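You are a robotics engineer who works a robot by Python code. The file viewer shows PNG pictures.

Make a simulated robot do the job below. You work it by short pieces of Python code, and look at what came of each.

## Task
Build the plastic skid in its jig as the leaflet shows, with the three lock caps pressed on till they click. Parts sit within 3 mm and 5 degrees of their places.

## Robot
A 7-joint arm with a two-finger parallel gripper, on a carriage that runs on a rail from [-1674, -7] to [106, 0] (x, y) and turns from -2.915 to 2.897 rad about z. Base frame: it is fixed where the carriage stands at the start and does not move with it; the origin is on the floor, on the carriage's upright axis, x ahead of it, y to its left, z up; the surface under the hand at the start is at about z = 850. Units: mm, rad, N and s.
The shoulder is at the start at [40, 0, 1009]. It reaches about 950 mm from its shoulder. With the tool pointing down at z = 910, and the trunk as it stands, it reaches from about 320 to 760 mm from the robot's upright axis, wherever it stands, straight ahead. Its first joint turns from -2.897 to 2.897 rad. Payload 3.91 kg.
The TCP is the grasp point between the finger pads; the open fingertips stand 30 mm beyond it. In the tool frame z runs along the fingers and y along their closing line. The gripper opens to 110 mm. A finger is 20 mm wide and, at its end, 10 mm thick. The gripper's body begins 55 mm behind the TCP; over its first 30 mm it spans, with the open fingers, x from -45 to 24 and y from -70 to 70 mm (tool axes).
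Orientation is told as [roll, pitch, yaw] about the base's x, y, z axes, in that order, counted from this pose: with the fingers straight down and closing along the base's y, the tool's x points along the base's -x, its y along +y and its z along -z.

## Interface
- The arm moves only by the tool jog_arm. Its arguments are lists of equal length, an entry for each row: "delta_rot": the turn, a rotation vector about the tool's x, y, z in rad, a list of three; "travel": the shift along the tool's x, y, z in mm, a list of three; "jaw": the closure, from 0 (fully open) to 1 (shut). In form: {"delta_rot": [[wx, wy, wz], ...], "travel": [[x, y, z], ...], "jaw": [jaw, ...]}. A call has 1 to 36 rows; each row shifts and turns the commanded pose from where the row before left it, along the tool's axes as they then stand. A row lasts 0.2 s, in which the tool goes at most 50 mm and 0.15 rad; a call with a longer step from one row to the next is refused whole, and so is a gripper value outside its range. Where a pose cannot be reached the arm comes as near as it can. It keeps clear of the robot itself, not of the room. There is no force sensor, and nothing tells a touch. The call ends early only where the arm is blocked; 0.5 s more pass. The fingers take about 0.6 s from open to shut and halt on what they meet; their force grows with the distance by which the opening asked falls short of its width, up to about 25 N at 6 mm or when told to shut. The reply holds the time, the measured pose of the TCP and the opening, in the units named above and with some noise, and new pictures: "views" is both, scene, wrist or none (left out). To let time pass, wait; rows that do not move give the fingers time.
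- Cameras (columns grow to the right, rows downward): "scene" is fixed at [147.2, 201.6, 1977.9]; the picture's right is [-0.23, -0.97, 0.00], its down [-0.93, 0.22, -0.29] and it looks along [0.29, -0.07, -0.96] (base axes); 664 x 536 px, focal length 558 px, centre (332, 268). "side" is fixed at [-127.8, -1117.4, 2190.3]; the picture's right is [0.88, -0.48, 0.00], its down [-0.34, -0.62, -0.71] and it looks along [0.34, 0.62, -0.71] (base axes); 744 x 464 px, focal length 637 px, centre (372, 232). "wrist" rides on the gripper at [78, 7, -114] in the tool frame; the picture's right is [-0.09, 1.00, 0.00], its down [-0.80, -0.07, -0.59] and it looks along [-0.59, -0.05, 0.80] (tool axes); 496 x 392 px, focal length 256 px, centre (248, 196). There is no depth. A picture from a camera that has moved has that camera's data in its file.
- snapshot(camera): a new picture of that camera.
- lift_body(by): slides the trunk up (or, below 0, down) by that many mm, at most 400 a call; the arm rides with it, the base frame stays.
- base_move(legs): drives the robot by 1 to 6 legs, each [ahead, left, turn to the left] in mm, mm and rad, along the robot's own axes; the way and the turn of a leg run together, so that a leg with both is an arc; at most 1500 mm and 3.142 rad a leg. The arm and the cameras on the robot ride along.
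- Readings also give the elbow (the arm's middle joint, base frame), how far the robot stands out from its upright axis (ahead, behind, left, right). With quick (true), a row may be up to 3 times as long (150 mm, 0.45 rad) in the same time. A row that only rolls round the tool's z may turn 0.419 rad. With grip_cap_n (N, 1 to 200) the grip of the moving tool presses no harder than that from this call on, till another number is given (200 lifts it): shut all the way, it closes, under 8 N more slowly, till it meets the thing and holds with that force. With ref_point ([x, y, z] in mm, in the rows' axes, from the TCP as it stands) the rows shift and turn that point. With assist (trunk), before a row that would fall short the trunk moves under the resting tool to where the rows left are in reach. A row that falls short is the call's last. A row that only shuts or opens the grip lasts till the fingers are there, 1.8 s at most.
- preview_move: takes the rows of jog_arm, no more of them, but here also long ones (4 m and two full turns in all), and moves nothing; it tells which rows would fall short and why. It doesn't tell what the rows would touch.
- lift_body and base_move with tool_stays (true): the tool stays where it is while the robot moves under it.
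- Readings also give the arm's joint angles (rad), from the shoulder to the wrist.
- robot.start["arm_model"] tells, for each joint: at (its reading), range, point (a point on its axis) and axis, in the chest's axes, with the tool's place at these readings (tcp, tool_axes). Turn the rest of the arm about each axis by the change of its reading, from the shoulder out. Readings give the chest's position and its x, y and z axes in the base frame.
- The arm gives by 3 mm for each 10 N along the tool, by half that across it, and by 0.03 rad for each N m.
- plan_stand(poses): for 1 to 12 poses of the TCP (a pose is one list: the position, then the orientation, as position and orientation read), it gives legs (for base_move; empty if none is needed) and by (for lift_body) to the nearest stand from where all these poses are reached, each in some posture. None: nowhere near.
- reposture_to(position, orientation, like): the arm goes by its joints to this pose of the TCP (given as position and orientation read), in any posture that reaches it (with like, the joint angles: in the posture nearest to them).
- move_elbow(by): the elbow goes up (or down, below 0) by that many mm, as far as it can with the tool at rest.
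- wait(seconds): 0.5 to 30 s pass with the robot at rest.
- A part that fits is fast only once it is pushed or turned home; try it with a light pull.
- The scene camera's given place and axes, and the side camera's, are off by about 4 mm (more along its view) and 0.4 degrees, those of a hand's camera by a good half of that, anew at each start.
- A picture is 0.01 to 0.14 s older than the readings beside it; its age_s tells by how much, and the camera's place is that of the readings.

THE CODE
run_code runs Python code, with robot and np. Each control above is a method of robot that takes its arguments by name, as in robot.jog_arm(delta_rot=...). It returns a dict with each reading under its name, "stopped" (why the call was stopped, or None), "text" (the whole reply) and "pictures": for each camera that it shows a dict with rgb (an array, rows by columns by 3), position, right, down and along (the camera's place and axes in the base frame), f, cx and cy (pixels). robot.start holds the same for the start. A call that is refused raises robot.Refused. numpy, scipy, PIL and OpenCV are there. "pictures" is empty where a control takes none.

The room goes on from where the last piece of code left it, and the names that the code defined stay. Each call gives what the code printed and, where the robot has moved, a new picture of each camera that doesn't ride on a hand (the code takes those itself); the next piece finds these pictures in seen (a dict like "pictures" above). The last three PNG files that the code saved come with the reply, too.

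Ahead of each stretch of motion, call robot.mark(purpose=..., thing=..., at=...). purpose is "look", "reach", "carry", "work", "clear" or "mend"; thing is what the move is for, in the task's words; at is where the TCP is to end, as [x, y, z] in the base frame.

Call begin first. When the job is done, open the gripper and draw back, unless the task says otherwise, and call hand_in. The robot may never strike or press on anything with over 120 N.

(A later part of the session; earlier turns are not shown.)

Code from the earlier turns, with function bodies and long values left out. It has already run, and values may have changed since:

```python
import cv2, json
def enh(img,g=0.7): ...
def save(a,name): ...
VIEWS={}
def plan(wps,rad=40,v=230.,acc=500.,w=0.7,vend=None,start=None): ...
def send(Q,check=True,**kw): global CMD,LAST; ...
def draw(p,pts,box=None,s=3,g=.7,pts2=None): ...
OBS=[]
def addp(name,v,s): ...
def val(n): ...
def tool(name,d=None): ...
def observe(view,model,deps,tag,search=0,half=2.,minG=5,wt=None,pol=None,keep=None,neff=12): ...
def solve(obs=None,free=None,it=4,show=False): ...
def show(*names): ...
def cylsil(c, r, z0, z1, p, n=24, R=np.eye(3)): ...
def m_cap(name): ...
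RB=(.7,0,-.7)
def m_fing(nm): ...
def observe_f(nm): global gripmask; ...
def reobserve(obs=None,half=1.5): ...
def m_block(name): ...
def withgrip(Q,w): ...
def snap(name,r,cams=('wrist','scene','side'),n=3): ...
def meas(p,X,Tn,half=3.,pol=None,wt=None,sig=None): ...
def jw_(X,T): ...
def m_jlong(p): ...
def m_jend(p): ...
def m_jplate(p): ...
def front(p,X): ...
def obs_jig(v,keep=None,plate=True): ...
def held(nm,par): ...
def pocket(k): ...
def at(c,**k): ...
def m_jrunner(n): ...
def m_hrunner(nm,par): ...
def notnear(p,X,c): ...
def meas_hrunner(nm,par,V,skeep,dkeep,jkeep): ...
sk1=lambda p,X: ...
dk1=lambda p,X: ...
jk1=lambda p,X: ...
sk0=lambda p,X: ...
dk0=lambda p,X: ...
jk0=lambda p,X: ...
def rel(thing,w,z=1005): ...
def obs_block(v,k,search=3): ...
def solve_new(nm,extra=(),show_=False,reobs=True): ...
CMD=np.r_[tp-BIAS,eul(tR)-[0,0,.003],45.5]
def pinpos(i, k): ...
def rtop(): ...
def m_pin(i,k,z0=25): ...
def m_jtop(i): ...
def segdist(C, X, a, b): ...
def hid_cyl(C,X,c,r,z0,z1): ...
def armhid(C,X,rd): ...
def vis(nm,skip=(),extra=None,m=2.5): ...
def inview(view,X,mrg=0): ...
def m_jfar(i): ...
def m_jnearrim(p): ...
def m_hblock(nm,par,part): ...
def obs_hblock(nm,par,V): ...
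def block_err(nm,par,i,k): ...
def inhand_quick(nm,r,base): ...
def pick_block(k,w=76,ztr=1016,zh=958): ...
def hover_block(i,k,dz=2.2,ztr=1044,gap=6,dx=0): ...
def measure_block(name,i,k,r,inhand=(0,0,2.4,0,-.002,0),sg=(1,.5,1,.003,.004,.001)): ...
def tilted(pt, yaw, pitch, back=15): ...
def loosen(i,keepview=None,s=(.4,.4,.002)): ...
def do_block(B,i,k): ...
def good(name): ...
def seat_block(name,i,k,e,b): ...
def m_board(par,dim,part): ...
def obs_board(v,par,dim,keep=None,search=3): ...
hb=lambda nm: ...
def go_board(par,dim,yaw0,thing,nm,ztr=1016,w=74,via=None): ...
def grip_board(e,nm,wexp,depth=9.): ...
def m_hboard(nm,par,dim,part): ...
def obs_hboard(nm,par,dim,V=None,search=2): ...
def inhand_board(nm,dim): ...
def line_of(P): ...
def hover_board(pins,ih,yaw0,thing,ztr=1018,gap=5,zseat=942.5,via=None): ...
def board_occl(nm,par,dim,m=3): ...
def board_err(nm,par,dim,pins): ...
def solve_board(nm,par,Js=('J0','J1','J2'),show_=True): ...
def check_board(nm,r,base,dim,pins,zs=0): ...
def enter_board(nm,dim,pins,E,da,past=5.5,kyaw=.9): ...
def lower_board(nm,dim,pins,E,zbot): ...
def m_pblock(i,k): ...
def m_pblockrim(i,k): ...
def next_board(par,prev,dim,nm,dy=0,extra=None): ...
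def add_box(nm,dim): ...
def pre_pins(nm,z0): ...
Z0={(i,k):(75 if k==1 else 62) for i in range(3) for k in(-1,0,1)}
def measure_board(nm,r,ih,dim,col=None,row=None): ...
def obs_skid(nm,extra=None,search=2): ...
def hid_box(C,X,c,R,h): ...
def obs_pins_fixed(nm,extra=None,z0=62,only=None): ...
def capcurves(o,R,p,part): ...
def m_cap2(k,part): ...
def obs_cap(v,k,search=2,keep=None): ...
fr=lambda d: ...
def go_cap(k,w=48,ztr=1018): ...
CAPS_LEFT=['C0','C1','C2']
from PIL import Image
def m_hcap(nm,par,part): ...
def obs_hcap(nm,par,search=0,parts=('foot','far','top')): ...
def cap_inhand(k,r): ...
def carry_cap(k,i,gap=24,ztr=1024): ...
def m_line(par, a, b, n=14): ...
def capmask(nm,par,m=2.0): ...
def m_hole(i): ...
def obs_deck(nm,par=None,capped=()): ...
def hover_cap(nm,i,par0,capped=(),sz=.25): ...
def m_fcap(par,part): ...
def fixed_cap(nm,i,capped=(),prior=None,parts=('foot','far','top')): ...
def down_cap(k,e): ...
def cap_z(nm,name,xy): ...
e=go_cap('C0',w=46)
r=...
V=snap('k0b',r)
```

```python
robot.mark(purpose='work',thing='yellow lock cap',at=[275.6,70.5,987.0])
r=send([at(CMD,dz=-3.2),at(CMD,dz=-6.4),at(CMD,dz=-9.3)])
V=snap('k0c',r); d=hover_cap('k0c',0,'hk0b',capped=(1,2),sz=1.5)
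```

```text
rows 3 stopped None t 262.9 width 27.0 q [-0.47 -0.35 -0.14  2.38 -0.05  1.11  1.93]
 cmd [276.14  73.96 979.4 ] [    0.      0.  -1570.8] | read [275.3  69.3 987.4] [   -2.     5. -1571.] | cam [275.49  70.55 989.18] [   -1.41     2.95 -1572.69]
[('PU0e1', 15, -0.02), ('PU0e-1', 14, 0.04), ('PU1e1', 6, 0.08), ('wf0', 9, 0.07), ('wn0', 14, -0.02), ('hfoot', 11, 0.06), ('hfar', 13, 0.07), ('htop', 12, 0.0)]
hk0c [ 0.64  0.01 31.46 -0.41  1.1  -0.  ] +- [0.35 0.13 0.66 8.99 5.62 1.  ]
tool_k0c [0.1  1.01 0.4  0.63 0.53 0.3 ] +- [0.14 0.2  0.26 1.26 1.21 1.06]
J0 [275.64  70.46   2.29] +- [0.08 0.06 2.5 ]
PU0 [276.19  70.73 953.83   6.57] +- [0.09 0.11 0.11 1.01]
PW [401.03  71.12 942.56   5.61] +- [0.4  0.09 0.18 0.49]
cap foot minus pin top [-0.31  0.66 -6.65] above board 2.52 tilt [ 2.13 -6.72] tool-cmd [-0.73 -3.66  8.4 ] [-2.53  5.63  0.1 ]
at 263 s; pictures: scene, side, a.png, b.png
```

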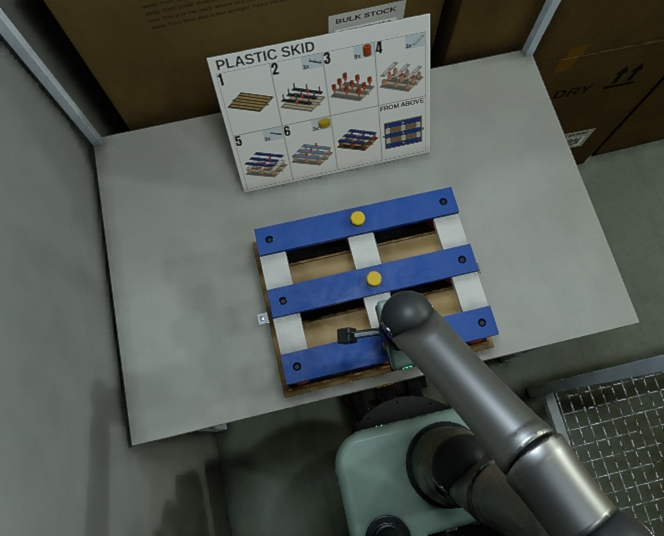

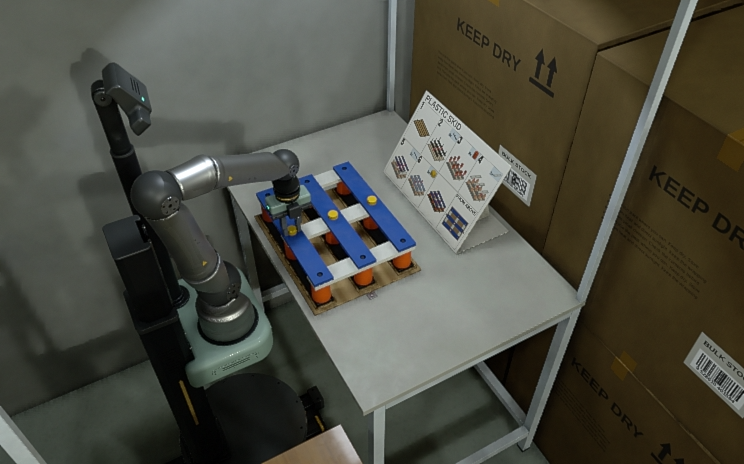

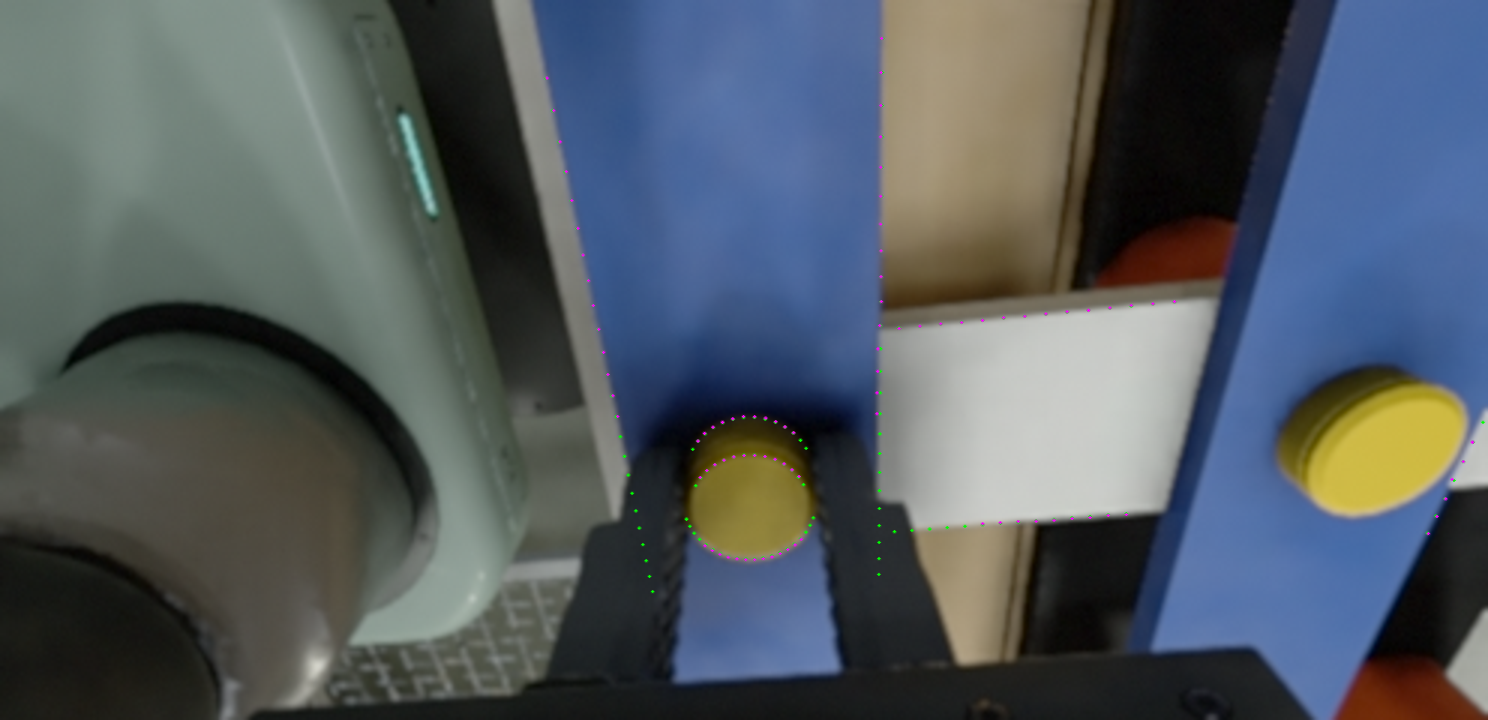

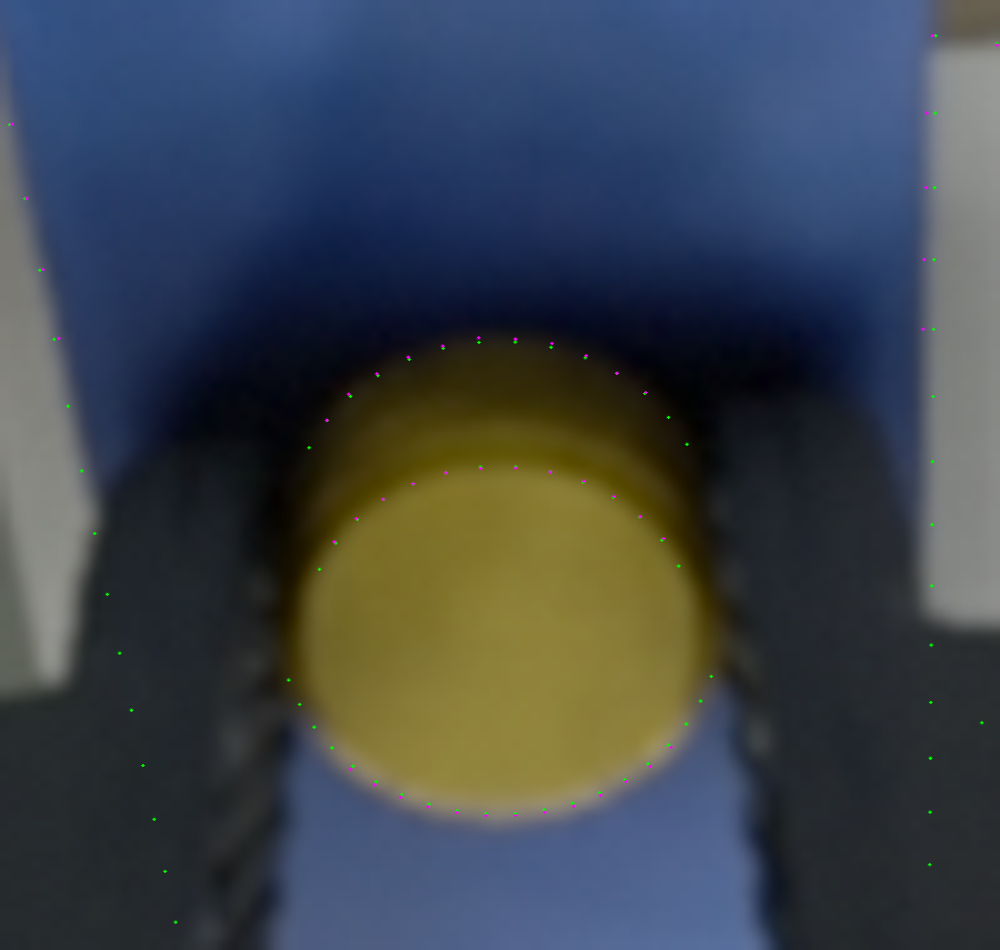

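```python
r=send([at(CMD,z=984),at(CMD,z=988.2),at(CMD,z=991.2)])
V=snap('k0d',r); d=hover_cap('k0d',0,'hk0c',capped=(1,2),sz=.6); print(tool('k0c')[0],tool('k0d')[0])
```

```text
rows 3 stopped None t 263.7 width 26.4 q [-0.47 -0.35 -0.14  2.38 -0.05  1.11  1.93]
 cmd [276.14  73.96 991.2 ] [    0.      0.  -1570.8] | read [275.4  69.4 987.3] [   -4.     5. -1571.] | cam [275.56  70.54 988.99] [   -2.54     2.89 -1572.75]
[('PU0e1', 15, -0.02), ('PU0e-1', 15, 0.03), ('PU1e1', 5, 0.15), ('wf0', 9, 0.04), ('wn0', 14, 0.0), ('hfoot', 11, 0.03), ('hfar', 12, 0.05), ('htop', 10, 0.02)]
hk0d [ 0.66  0.03 31.01  2.25  0.41 -0.  ] +- [0.26 0.13 0.47 9.21 5.61 1.  ]
tool_k0d [0.08 1.   0.37 0.46 0.33 0.07] +- [0.14 0.2  0.26 1.26 1.21 1.05]
J0 [275.64  70.46   2.29] +- [0.08 0.06 2.5 ]
PU0 [276.17  70.72 953.8    6.37] +- [0.08 0.1  0.11 0.9 ]
PW [401.03  71.13 942.58   5.61] +- [0.4  0.08 0.18 0.47]
cap foot minus pin top [-0.27  0.76 -6.34] above board 2.86 tilt [ 6.58 -5.87] tool-cmd [-0.66 -3.57 -3.53] [-4.33  5.46 -0.14]
[275.4   70.31 987.8 ] [275.48  70.4  987.67]
at 264 s; pictures: scene, side, a.png, b.png
```

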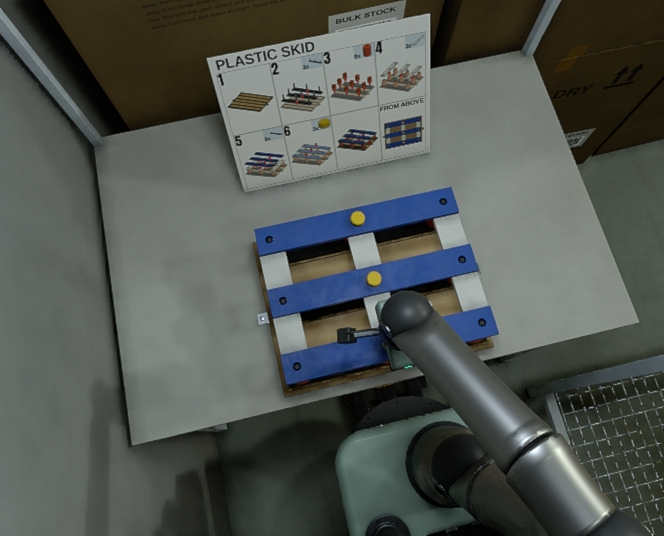

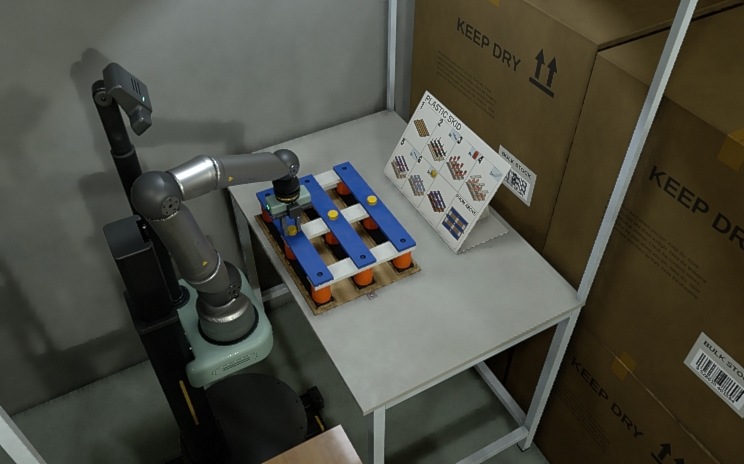

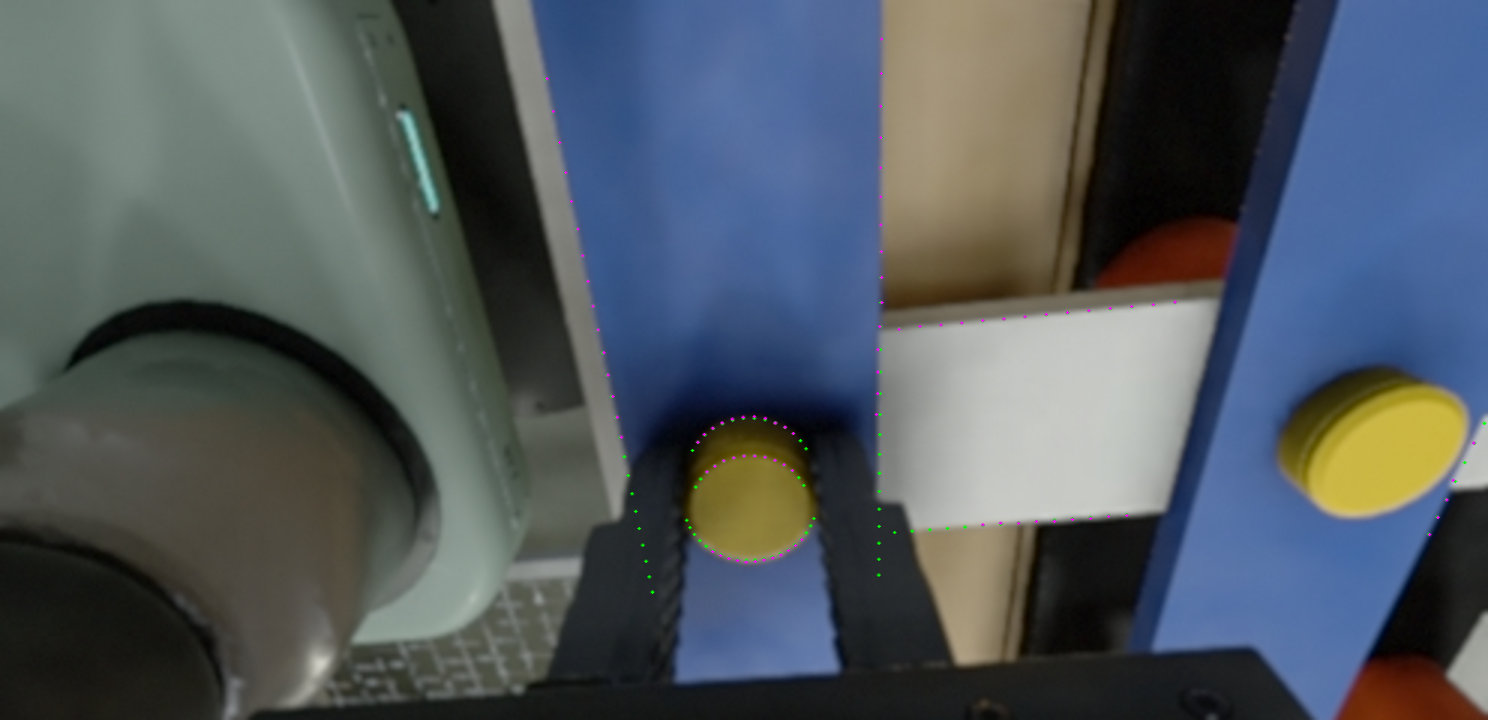

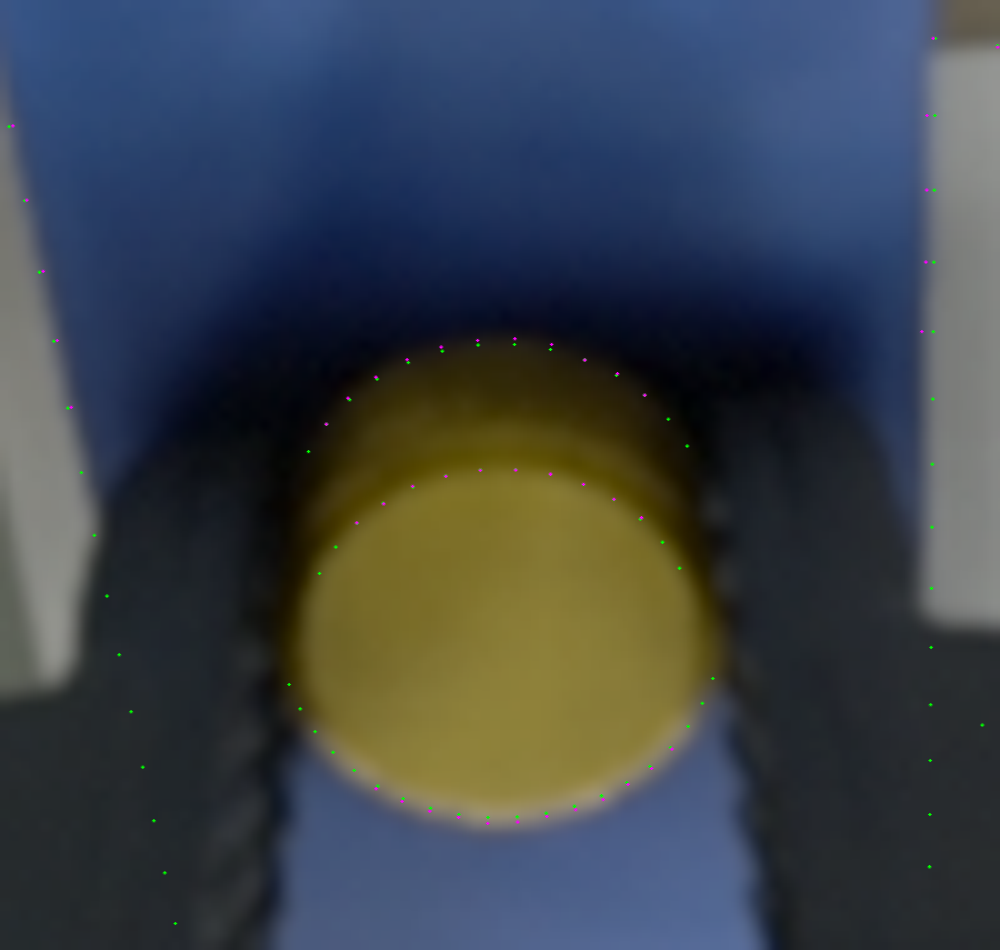

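```python
Z0[(0,0)]=200
robot.mark(purpose='clear',thing='yellow lock cap',at=[335.,-130.,1090.])
r=send([at(CMD,w=46)],check=False); print('sprang to',r['position'][2]); assert r['gripper_width']>42
r=send(plan([at(CMD,z=1050,w=62),at(CMD,x=335,y=-126,z=1090,w=110)],rad=[35])); print(r['elbow'])
V=snap('end',r,n=6)
save(draw(V['scene'],None,(235,170,525,410),4),'a.png')
save(draw(V['side'],None,(240,150,440,325),6),'b.png')
save(draw(V['wrist'],None,None,2),'c.png')
```

```text
rows 1 stopped None t 264.3 width 45.7 q [-0.47 -0.35 -0.14  2.37 -0.05  1.12  1.93]
 cmd [276.14  73.96 991.2 ] [    0.      0.  -1570.8] | read [277.1  70.  992.2] [   -1.     7. -1573.] | cam [277.6   71.81 991.72] [   -1.68     5.08 -1574.75]
sprang to 992.2
rows 8 stopped None t 266.4 width 109.6 q [-0.42 -0.26 -0.67  1.97 -0.17  1.39  1.36]
 cmd [ 335. -126. 1090.] [    0.      0.  -1570.8] | read [ 334.9 -130.8 1088.3] [   -4.     0. -1570.] | cam [ 335.07 -128.95 1090.79] [   -3.57     0.45 -1571.14]
[-14.9, -49.9, 1324.9]
at 266 s; pictures: scene, side, a.png, b.png, c.png
```

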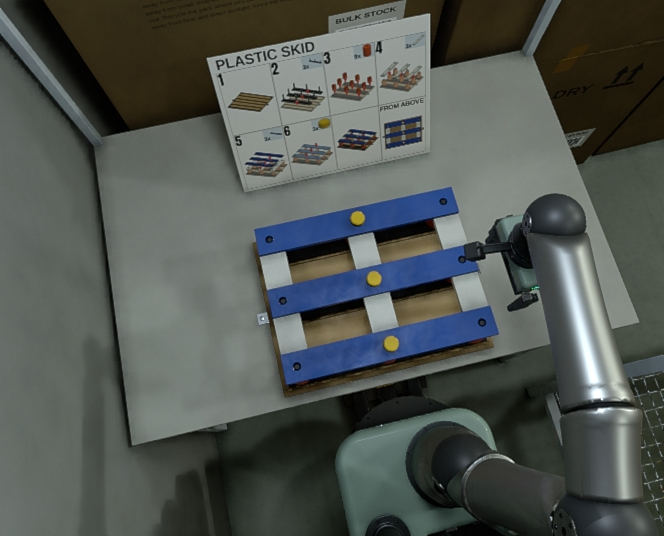

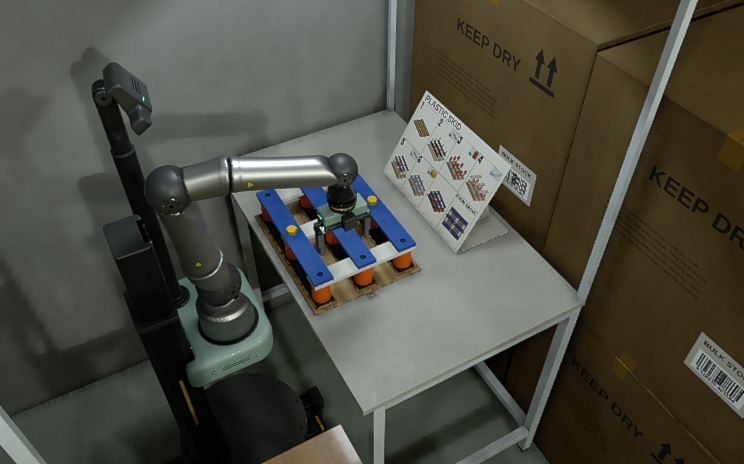

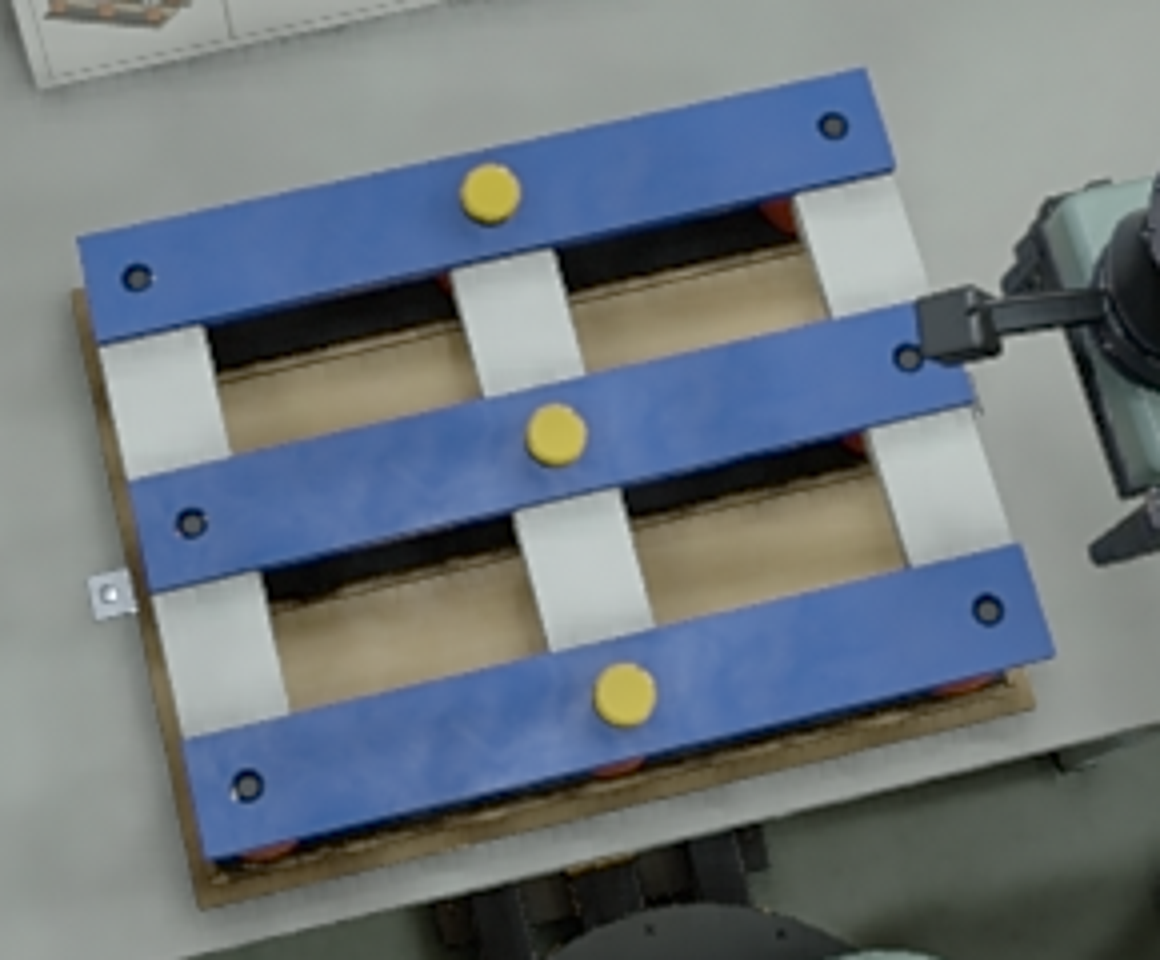

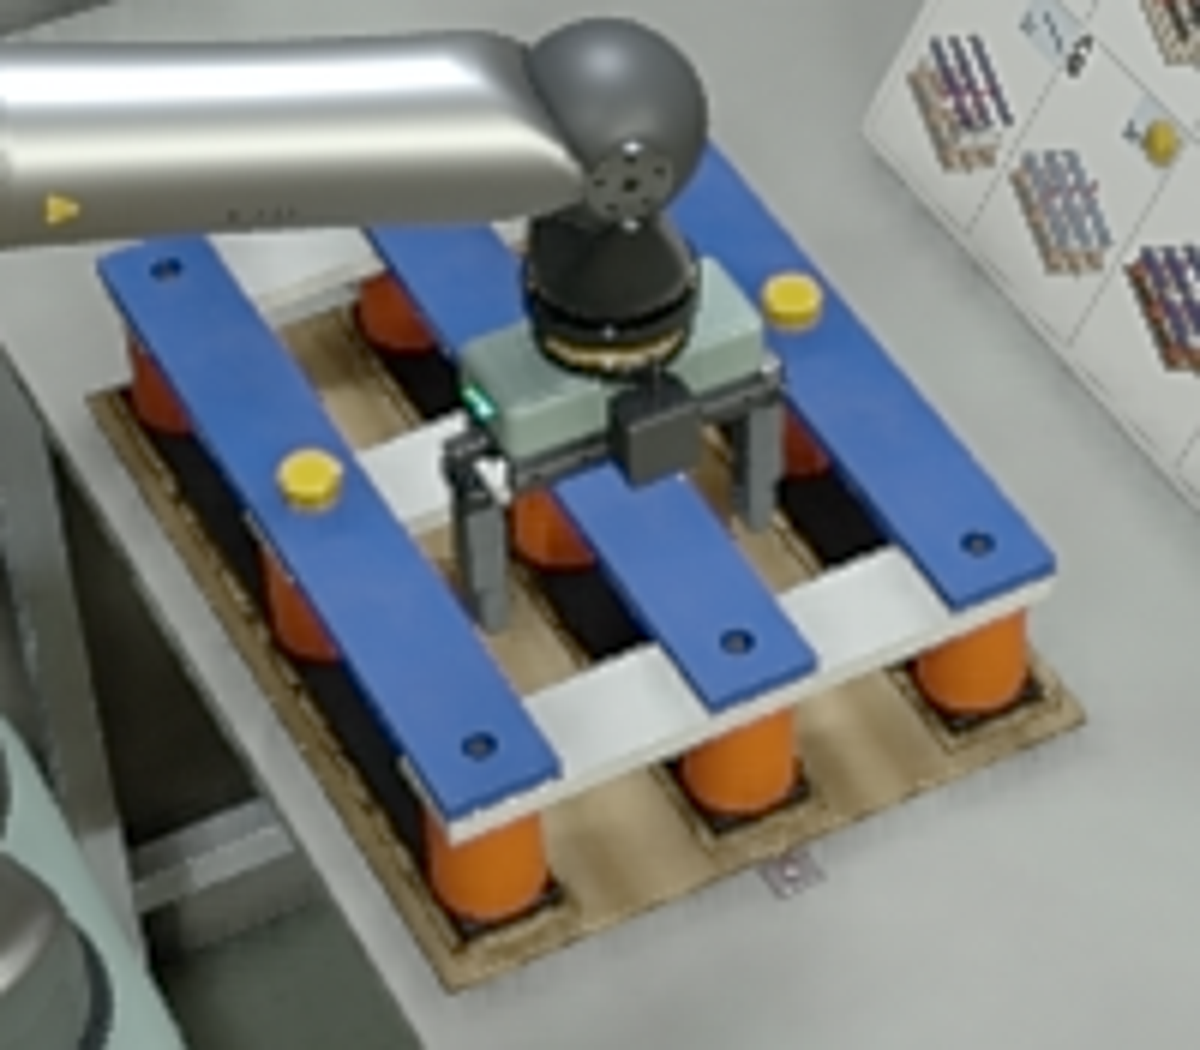

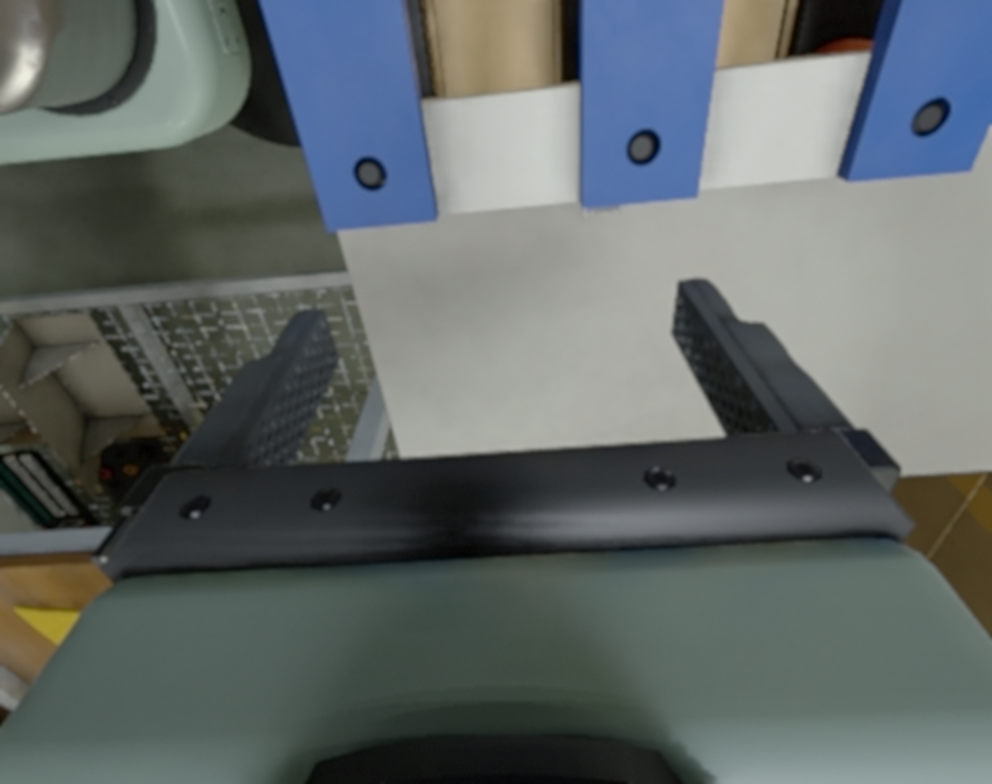

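```python
cap_z('k1c','KF2c',(525.41,72.3)); cap_z('k0c','KF1c',(400.9,71.0))
# caps from the two fixed cameras
for i,nm in((0,'end'),(1,'k0d'),(2,'k0d')):
    P=pinpos(i,0); name='KE%d'%i; addp(name,[P[0],P[1],956.],[2,2,3.])
    for it in range(3):
        for c in('scene','side'):
            for part in('foot','far'): observe((c,VIEWS[nm][c]),m_fcap(name,part),[name,'kdim'],name+part,half=1.5,minG=6,neff=4,wt=RB)
        solve([o for o in OBS if name in o['deps']],lambda d:d==name or d.startswith('bias'))
    print(i,'cap foot minus pin top',val(name)-P)
a=VIEWS['C1h']['scene']['rgb']; b=VIEWS['end']['scene']['rgb']
for box in((250,222,300,262),(262,280,305,320),(275,345,320,400),(420,182,460,222),(200,10,440,190)):
    g=lambda im:im[box[1]:box[3],box[0]:box[2]].mean(2).astype(np.float32)
    _,W=cv2.findTransformECC(g(a),g(b),np.eye(2,3,dtype=np.float32),cv2.MOTION_TRANSLATION); print(box,'shift px',W[:,2])
s0=robot.start['pictures']['scene']['rgb']
save(np.hstack([enh(s0,.7),enh(b,.7)]),'a.png')
```

```text
KF2c [525289.85     71.63    955.53] +- [141.13   0.12   0.22]
[('KF2cfoot', 14, -0.0), ('KF2cfar', 20, 0.09), ('KF2ctop', 14, -0.02)]
KF1c [400755.66     70.36    954.83] +- [141.03   0.12   0.22]
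[('KF1cfoot', 14, 0.01), ('KF1cfar', 20, 0.14), ('KF1ctop', 14, 0.01)]
0 cap foot minus pin top [ 0.27  0.16 -6.11]
1 cap foot minus pin top [ 0.61 -0.1  -6.18]
2 cap foot minus pin top [ 0.47 -0.8  -6.07]
(250, 222, 300, 262) shift px [ 0.04 -0.25]
(262, 280, 305, 320) shift px [-0.17  0.21]
(275, 345, 320, 400) shift px [-0.06 -0.02]
(420, 182, 460, 222) shift px [-0.17 -0.26]
(200, 10, 440, 190) shift px [-0. -0.]
at 266 s; pictures: a.png
```

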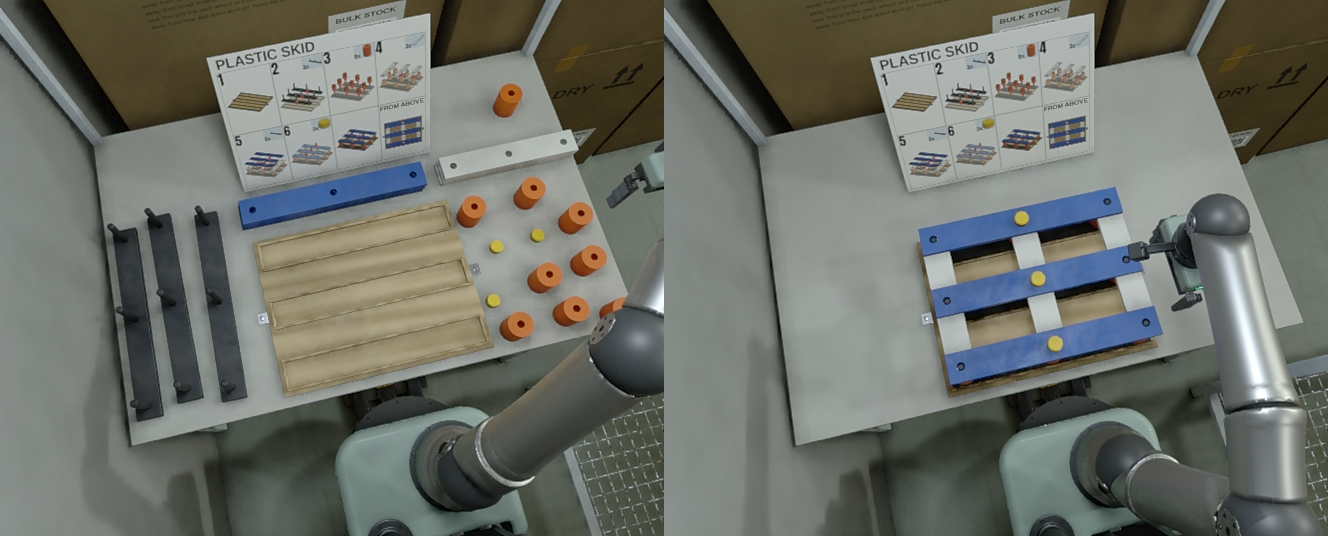

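Request:
hand_in()

```text
Handed in.
```

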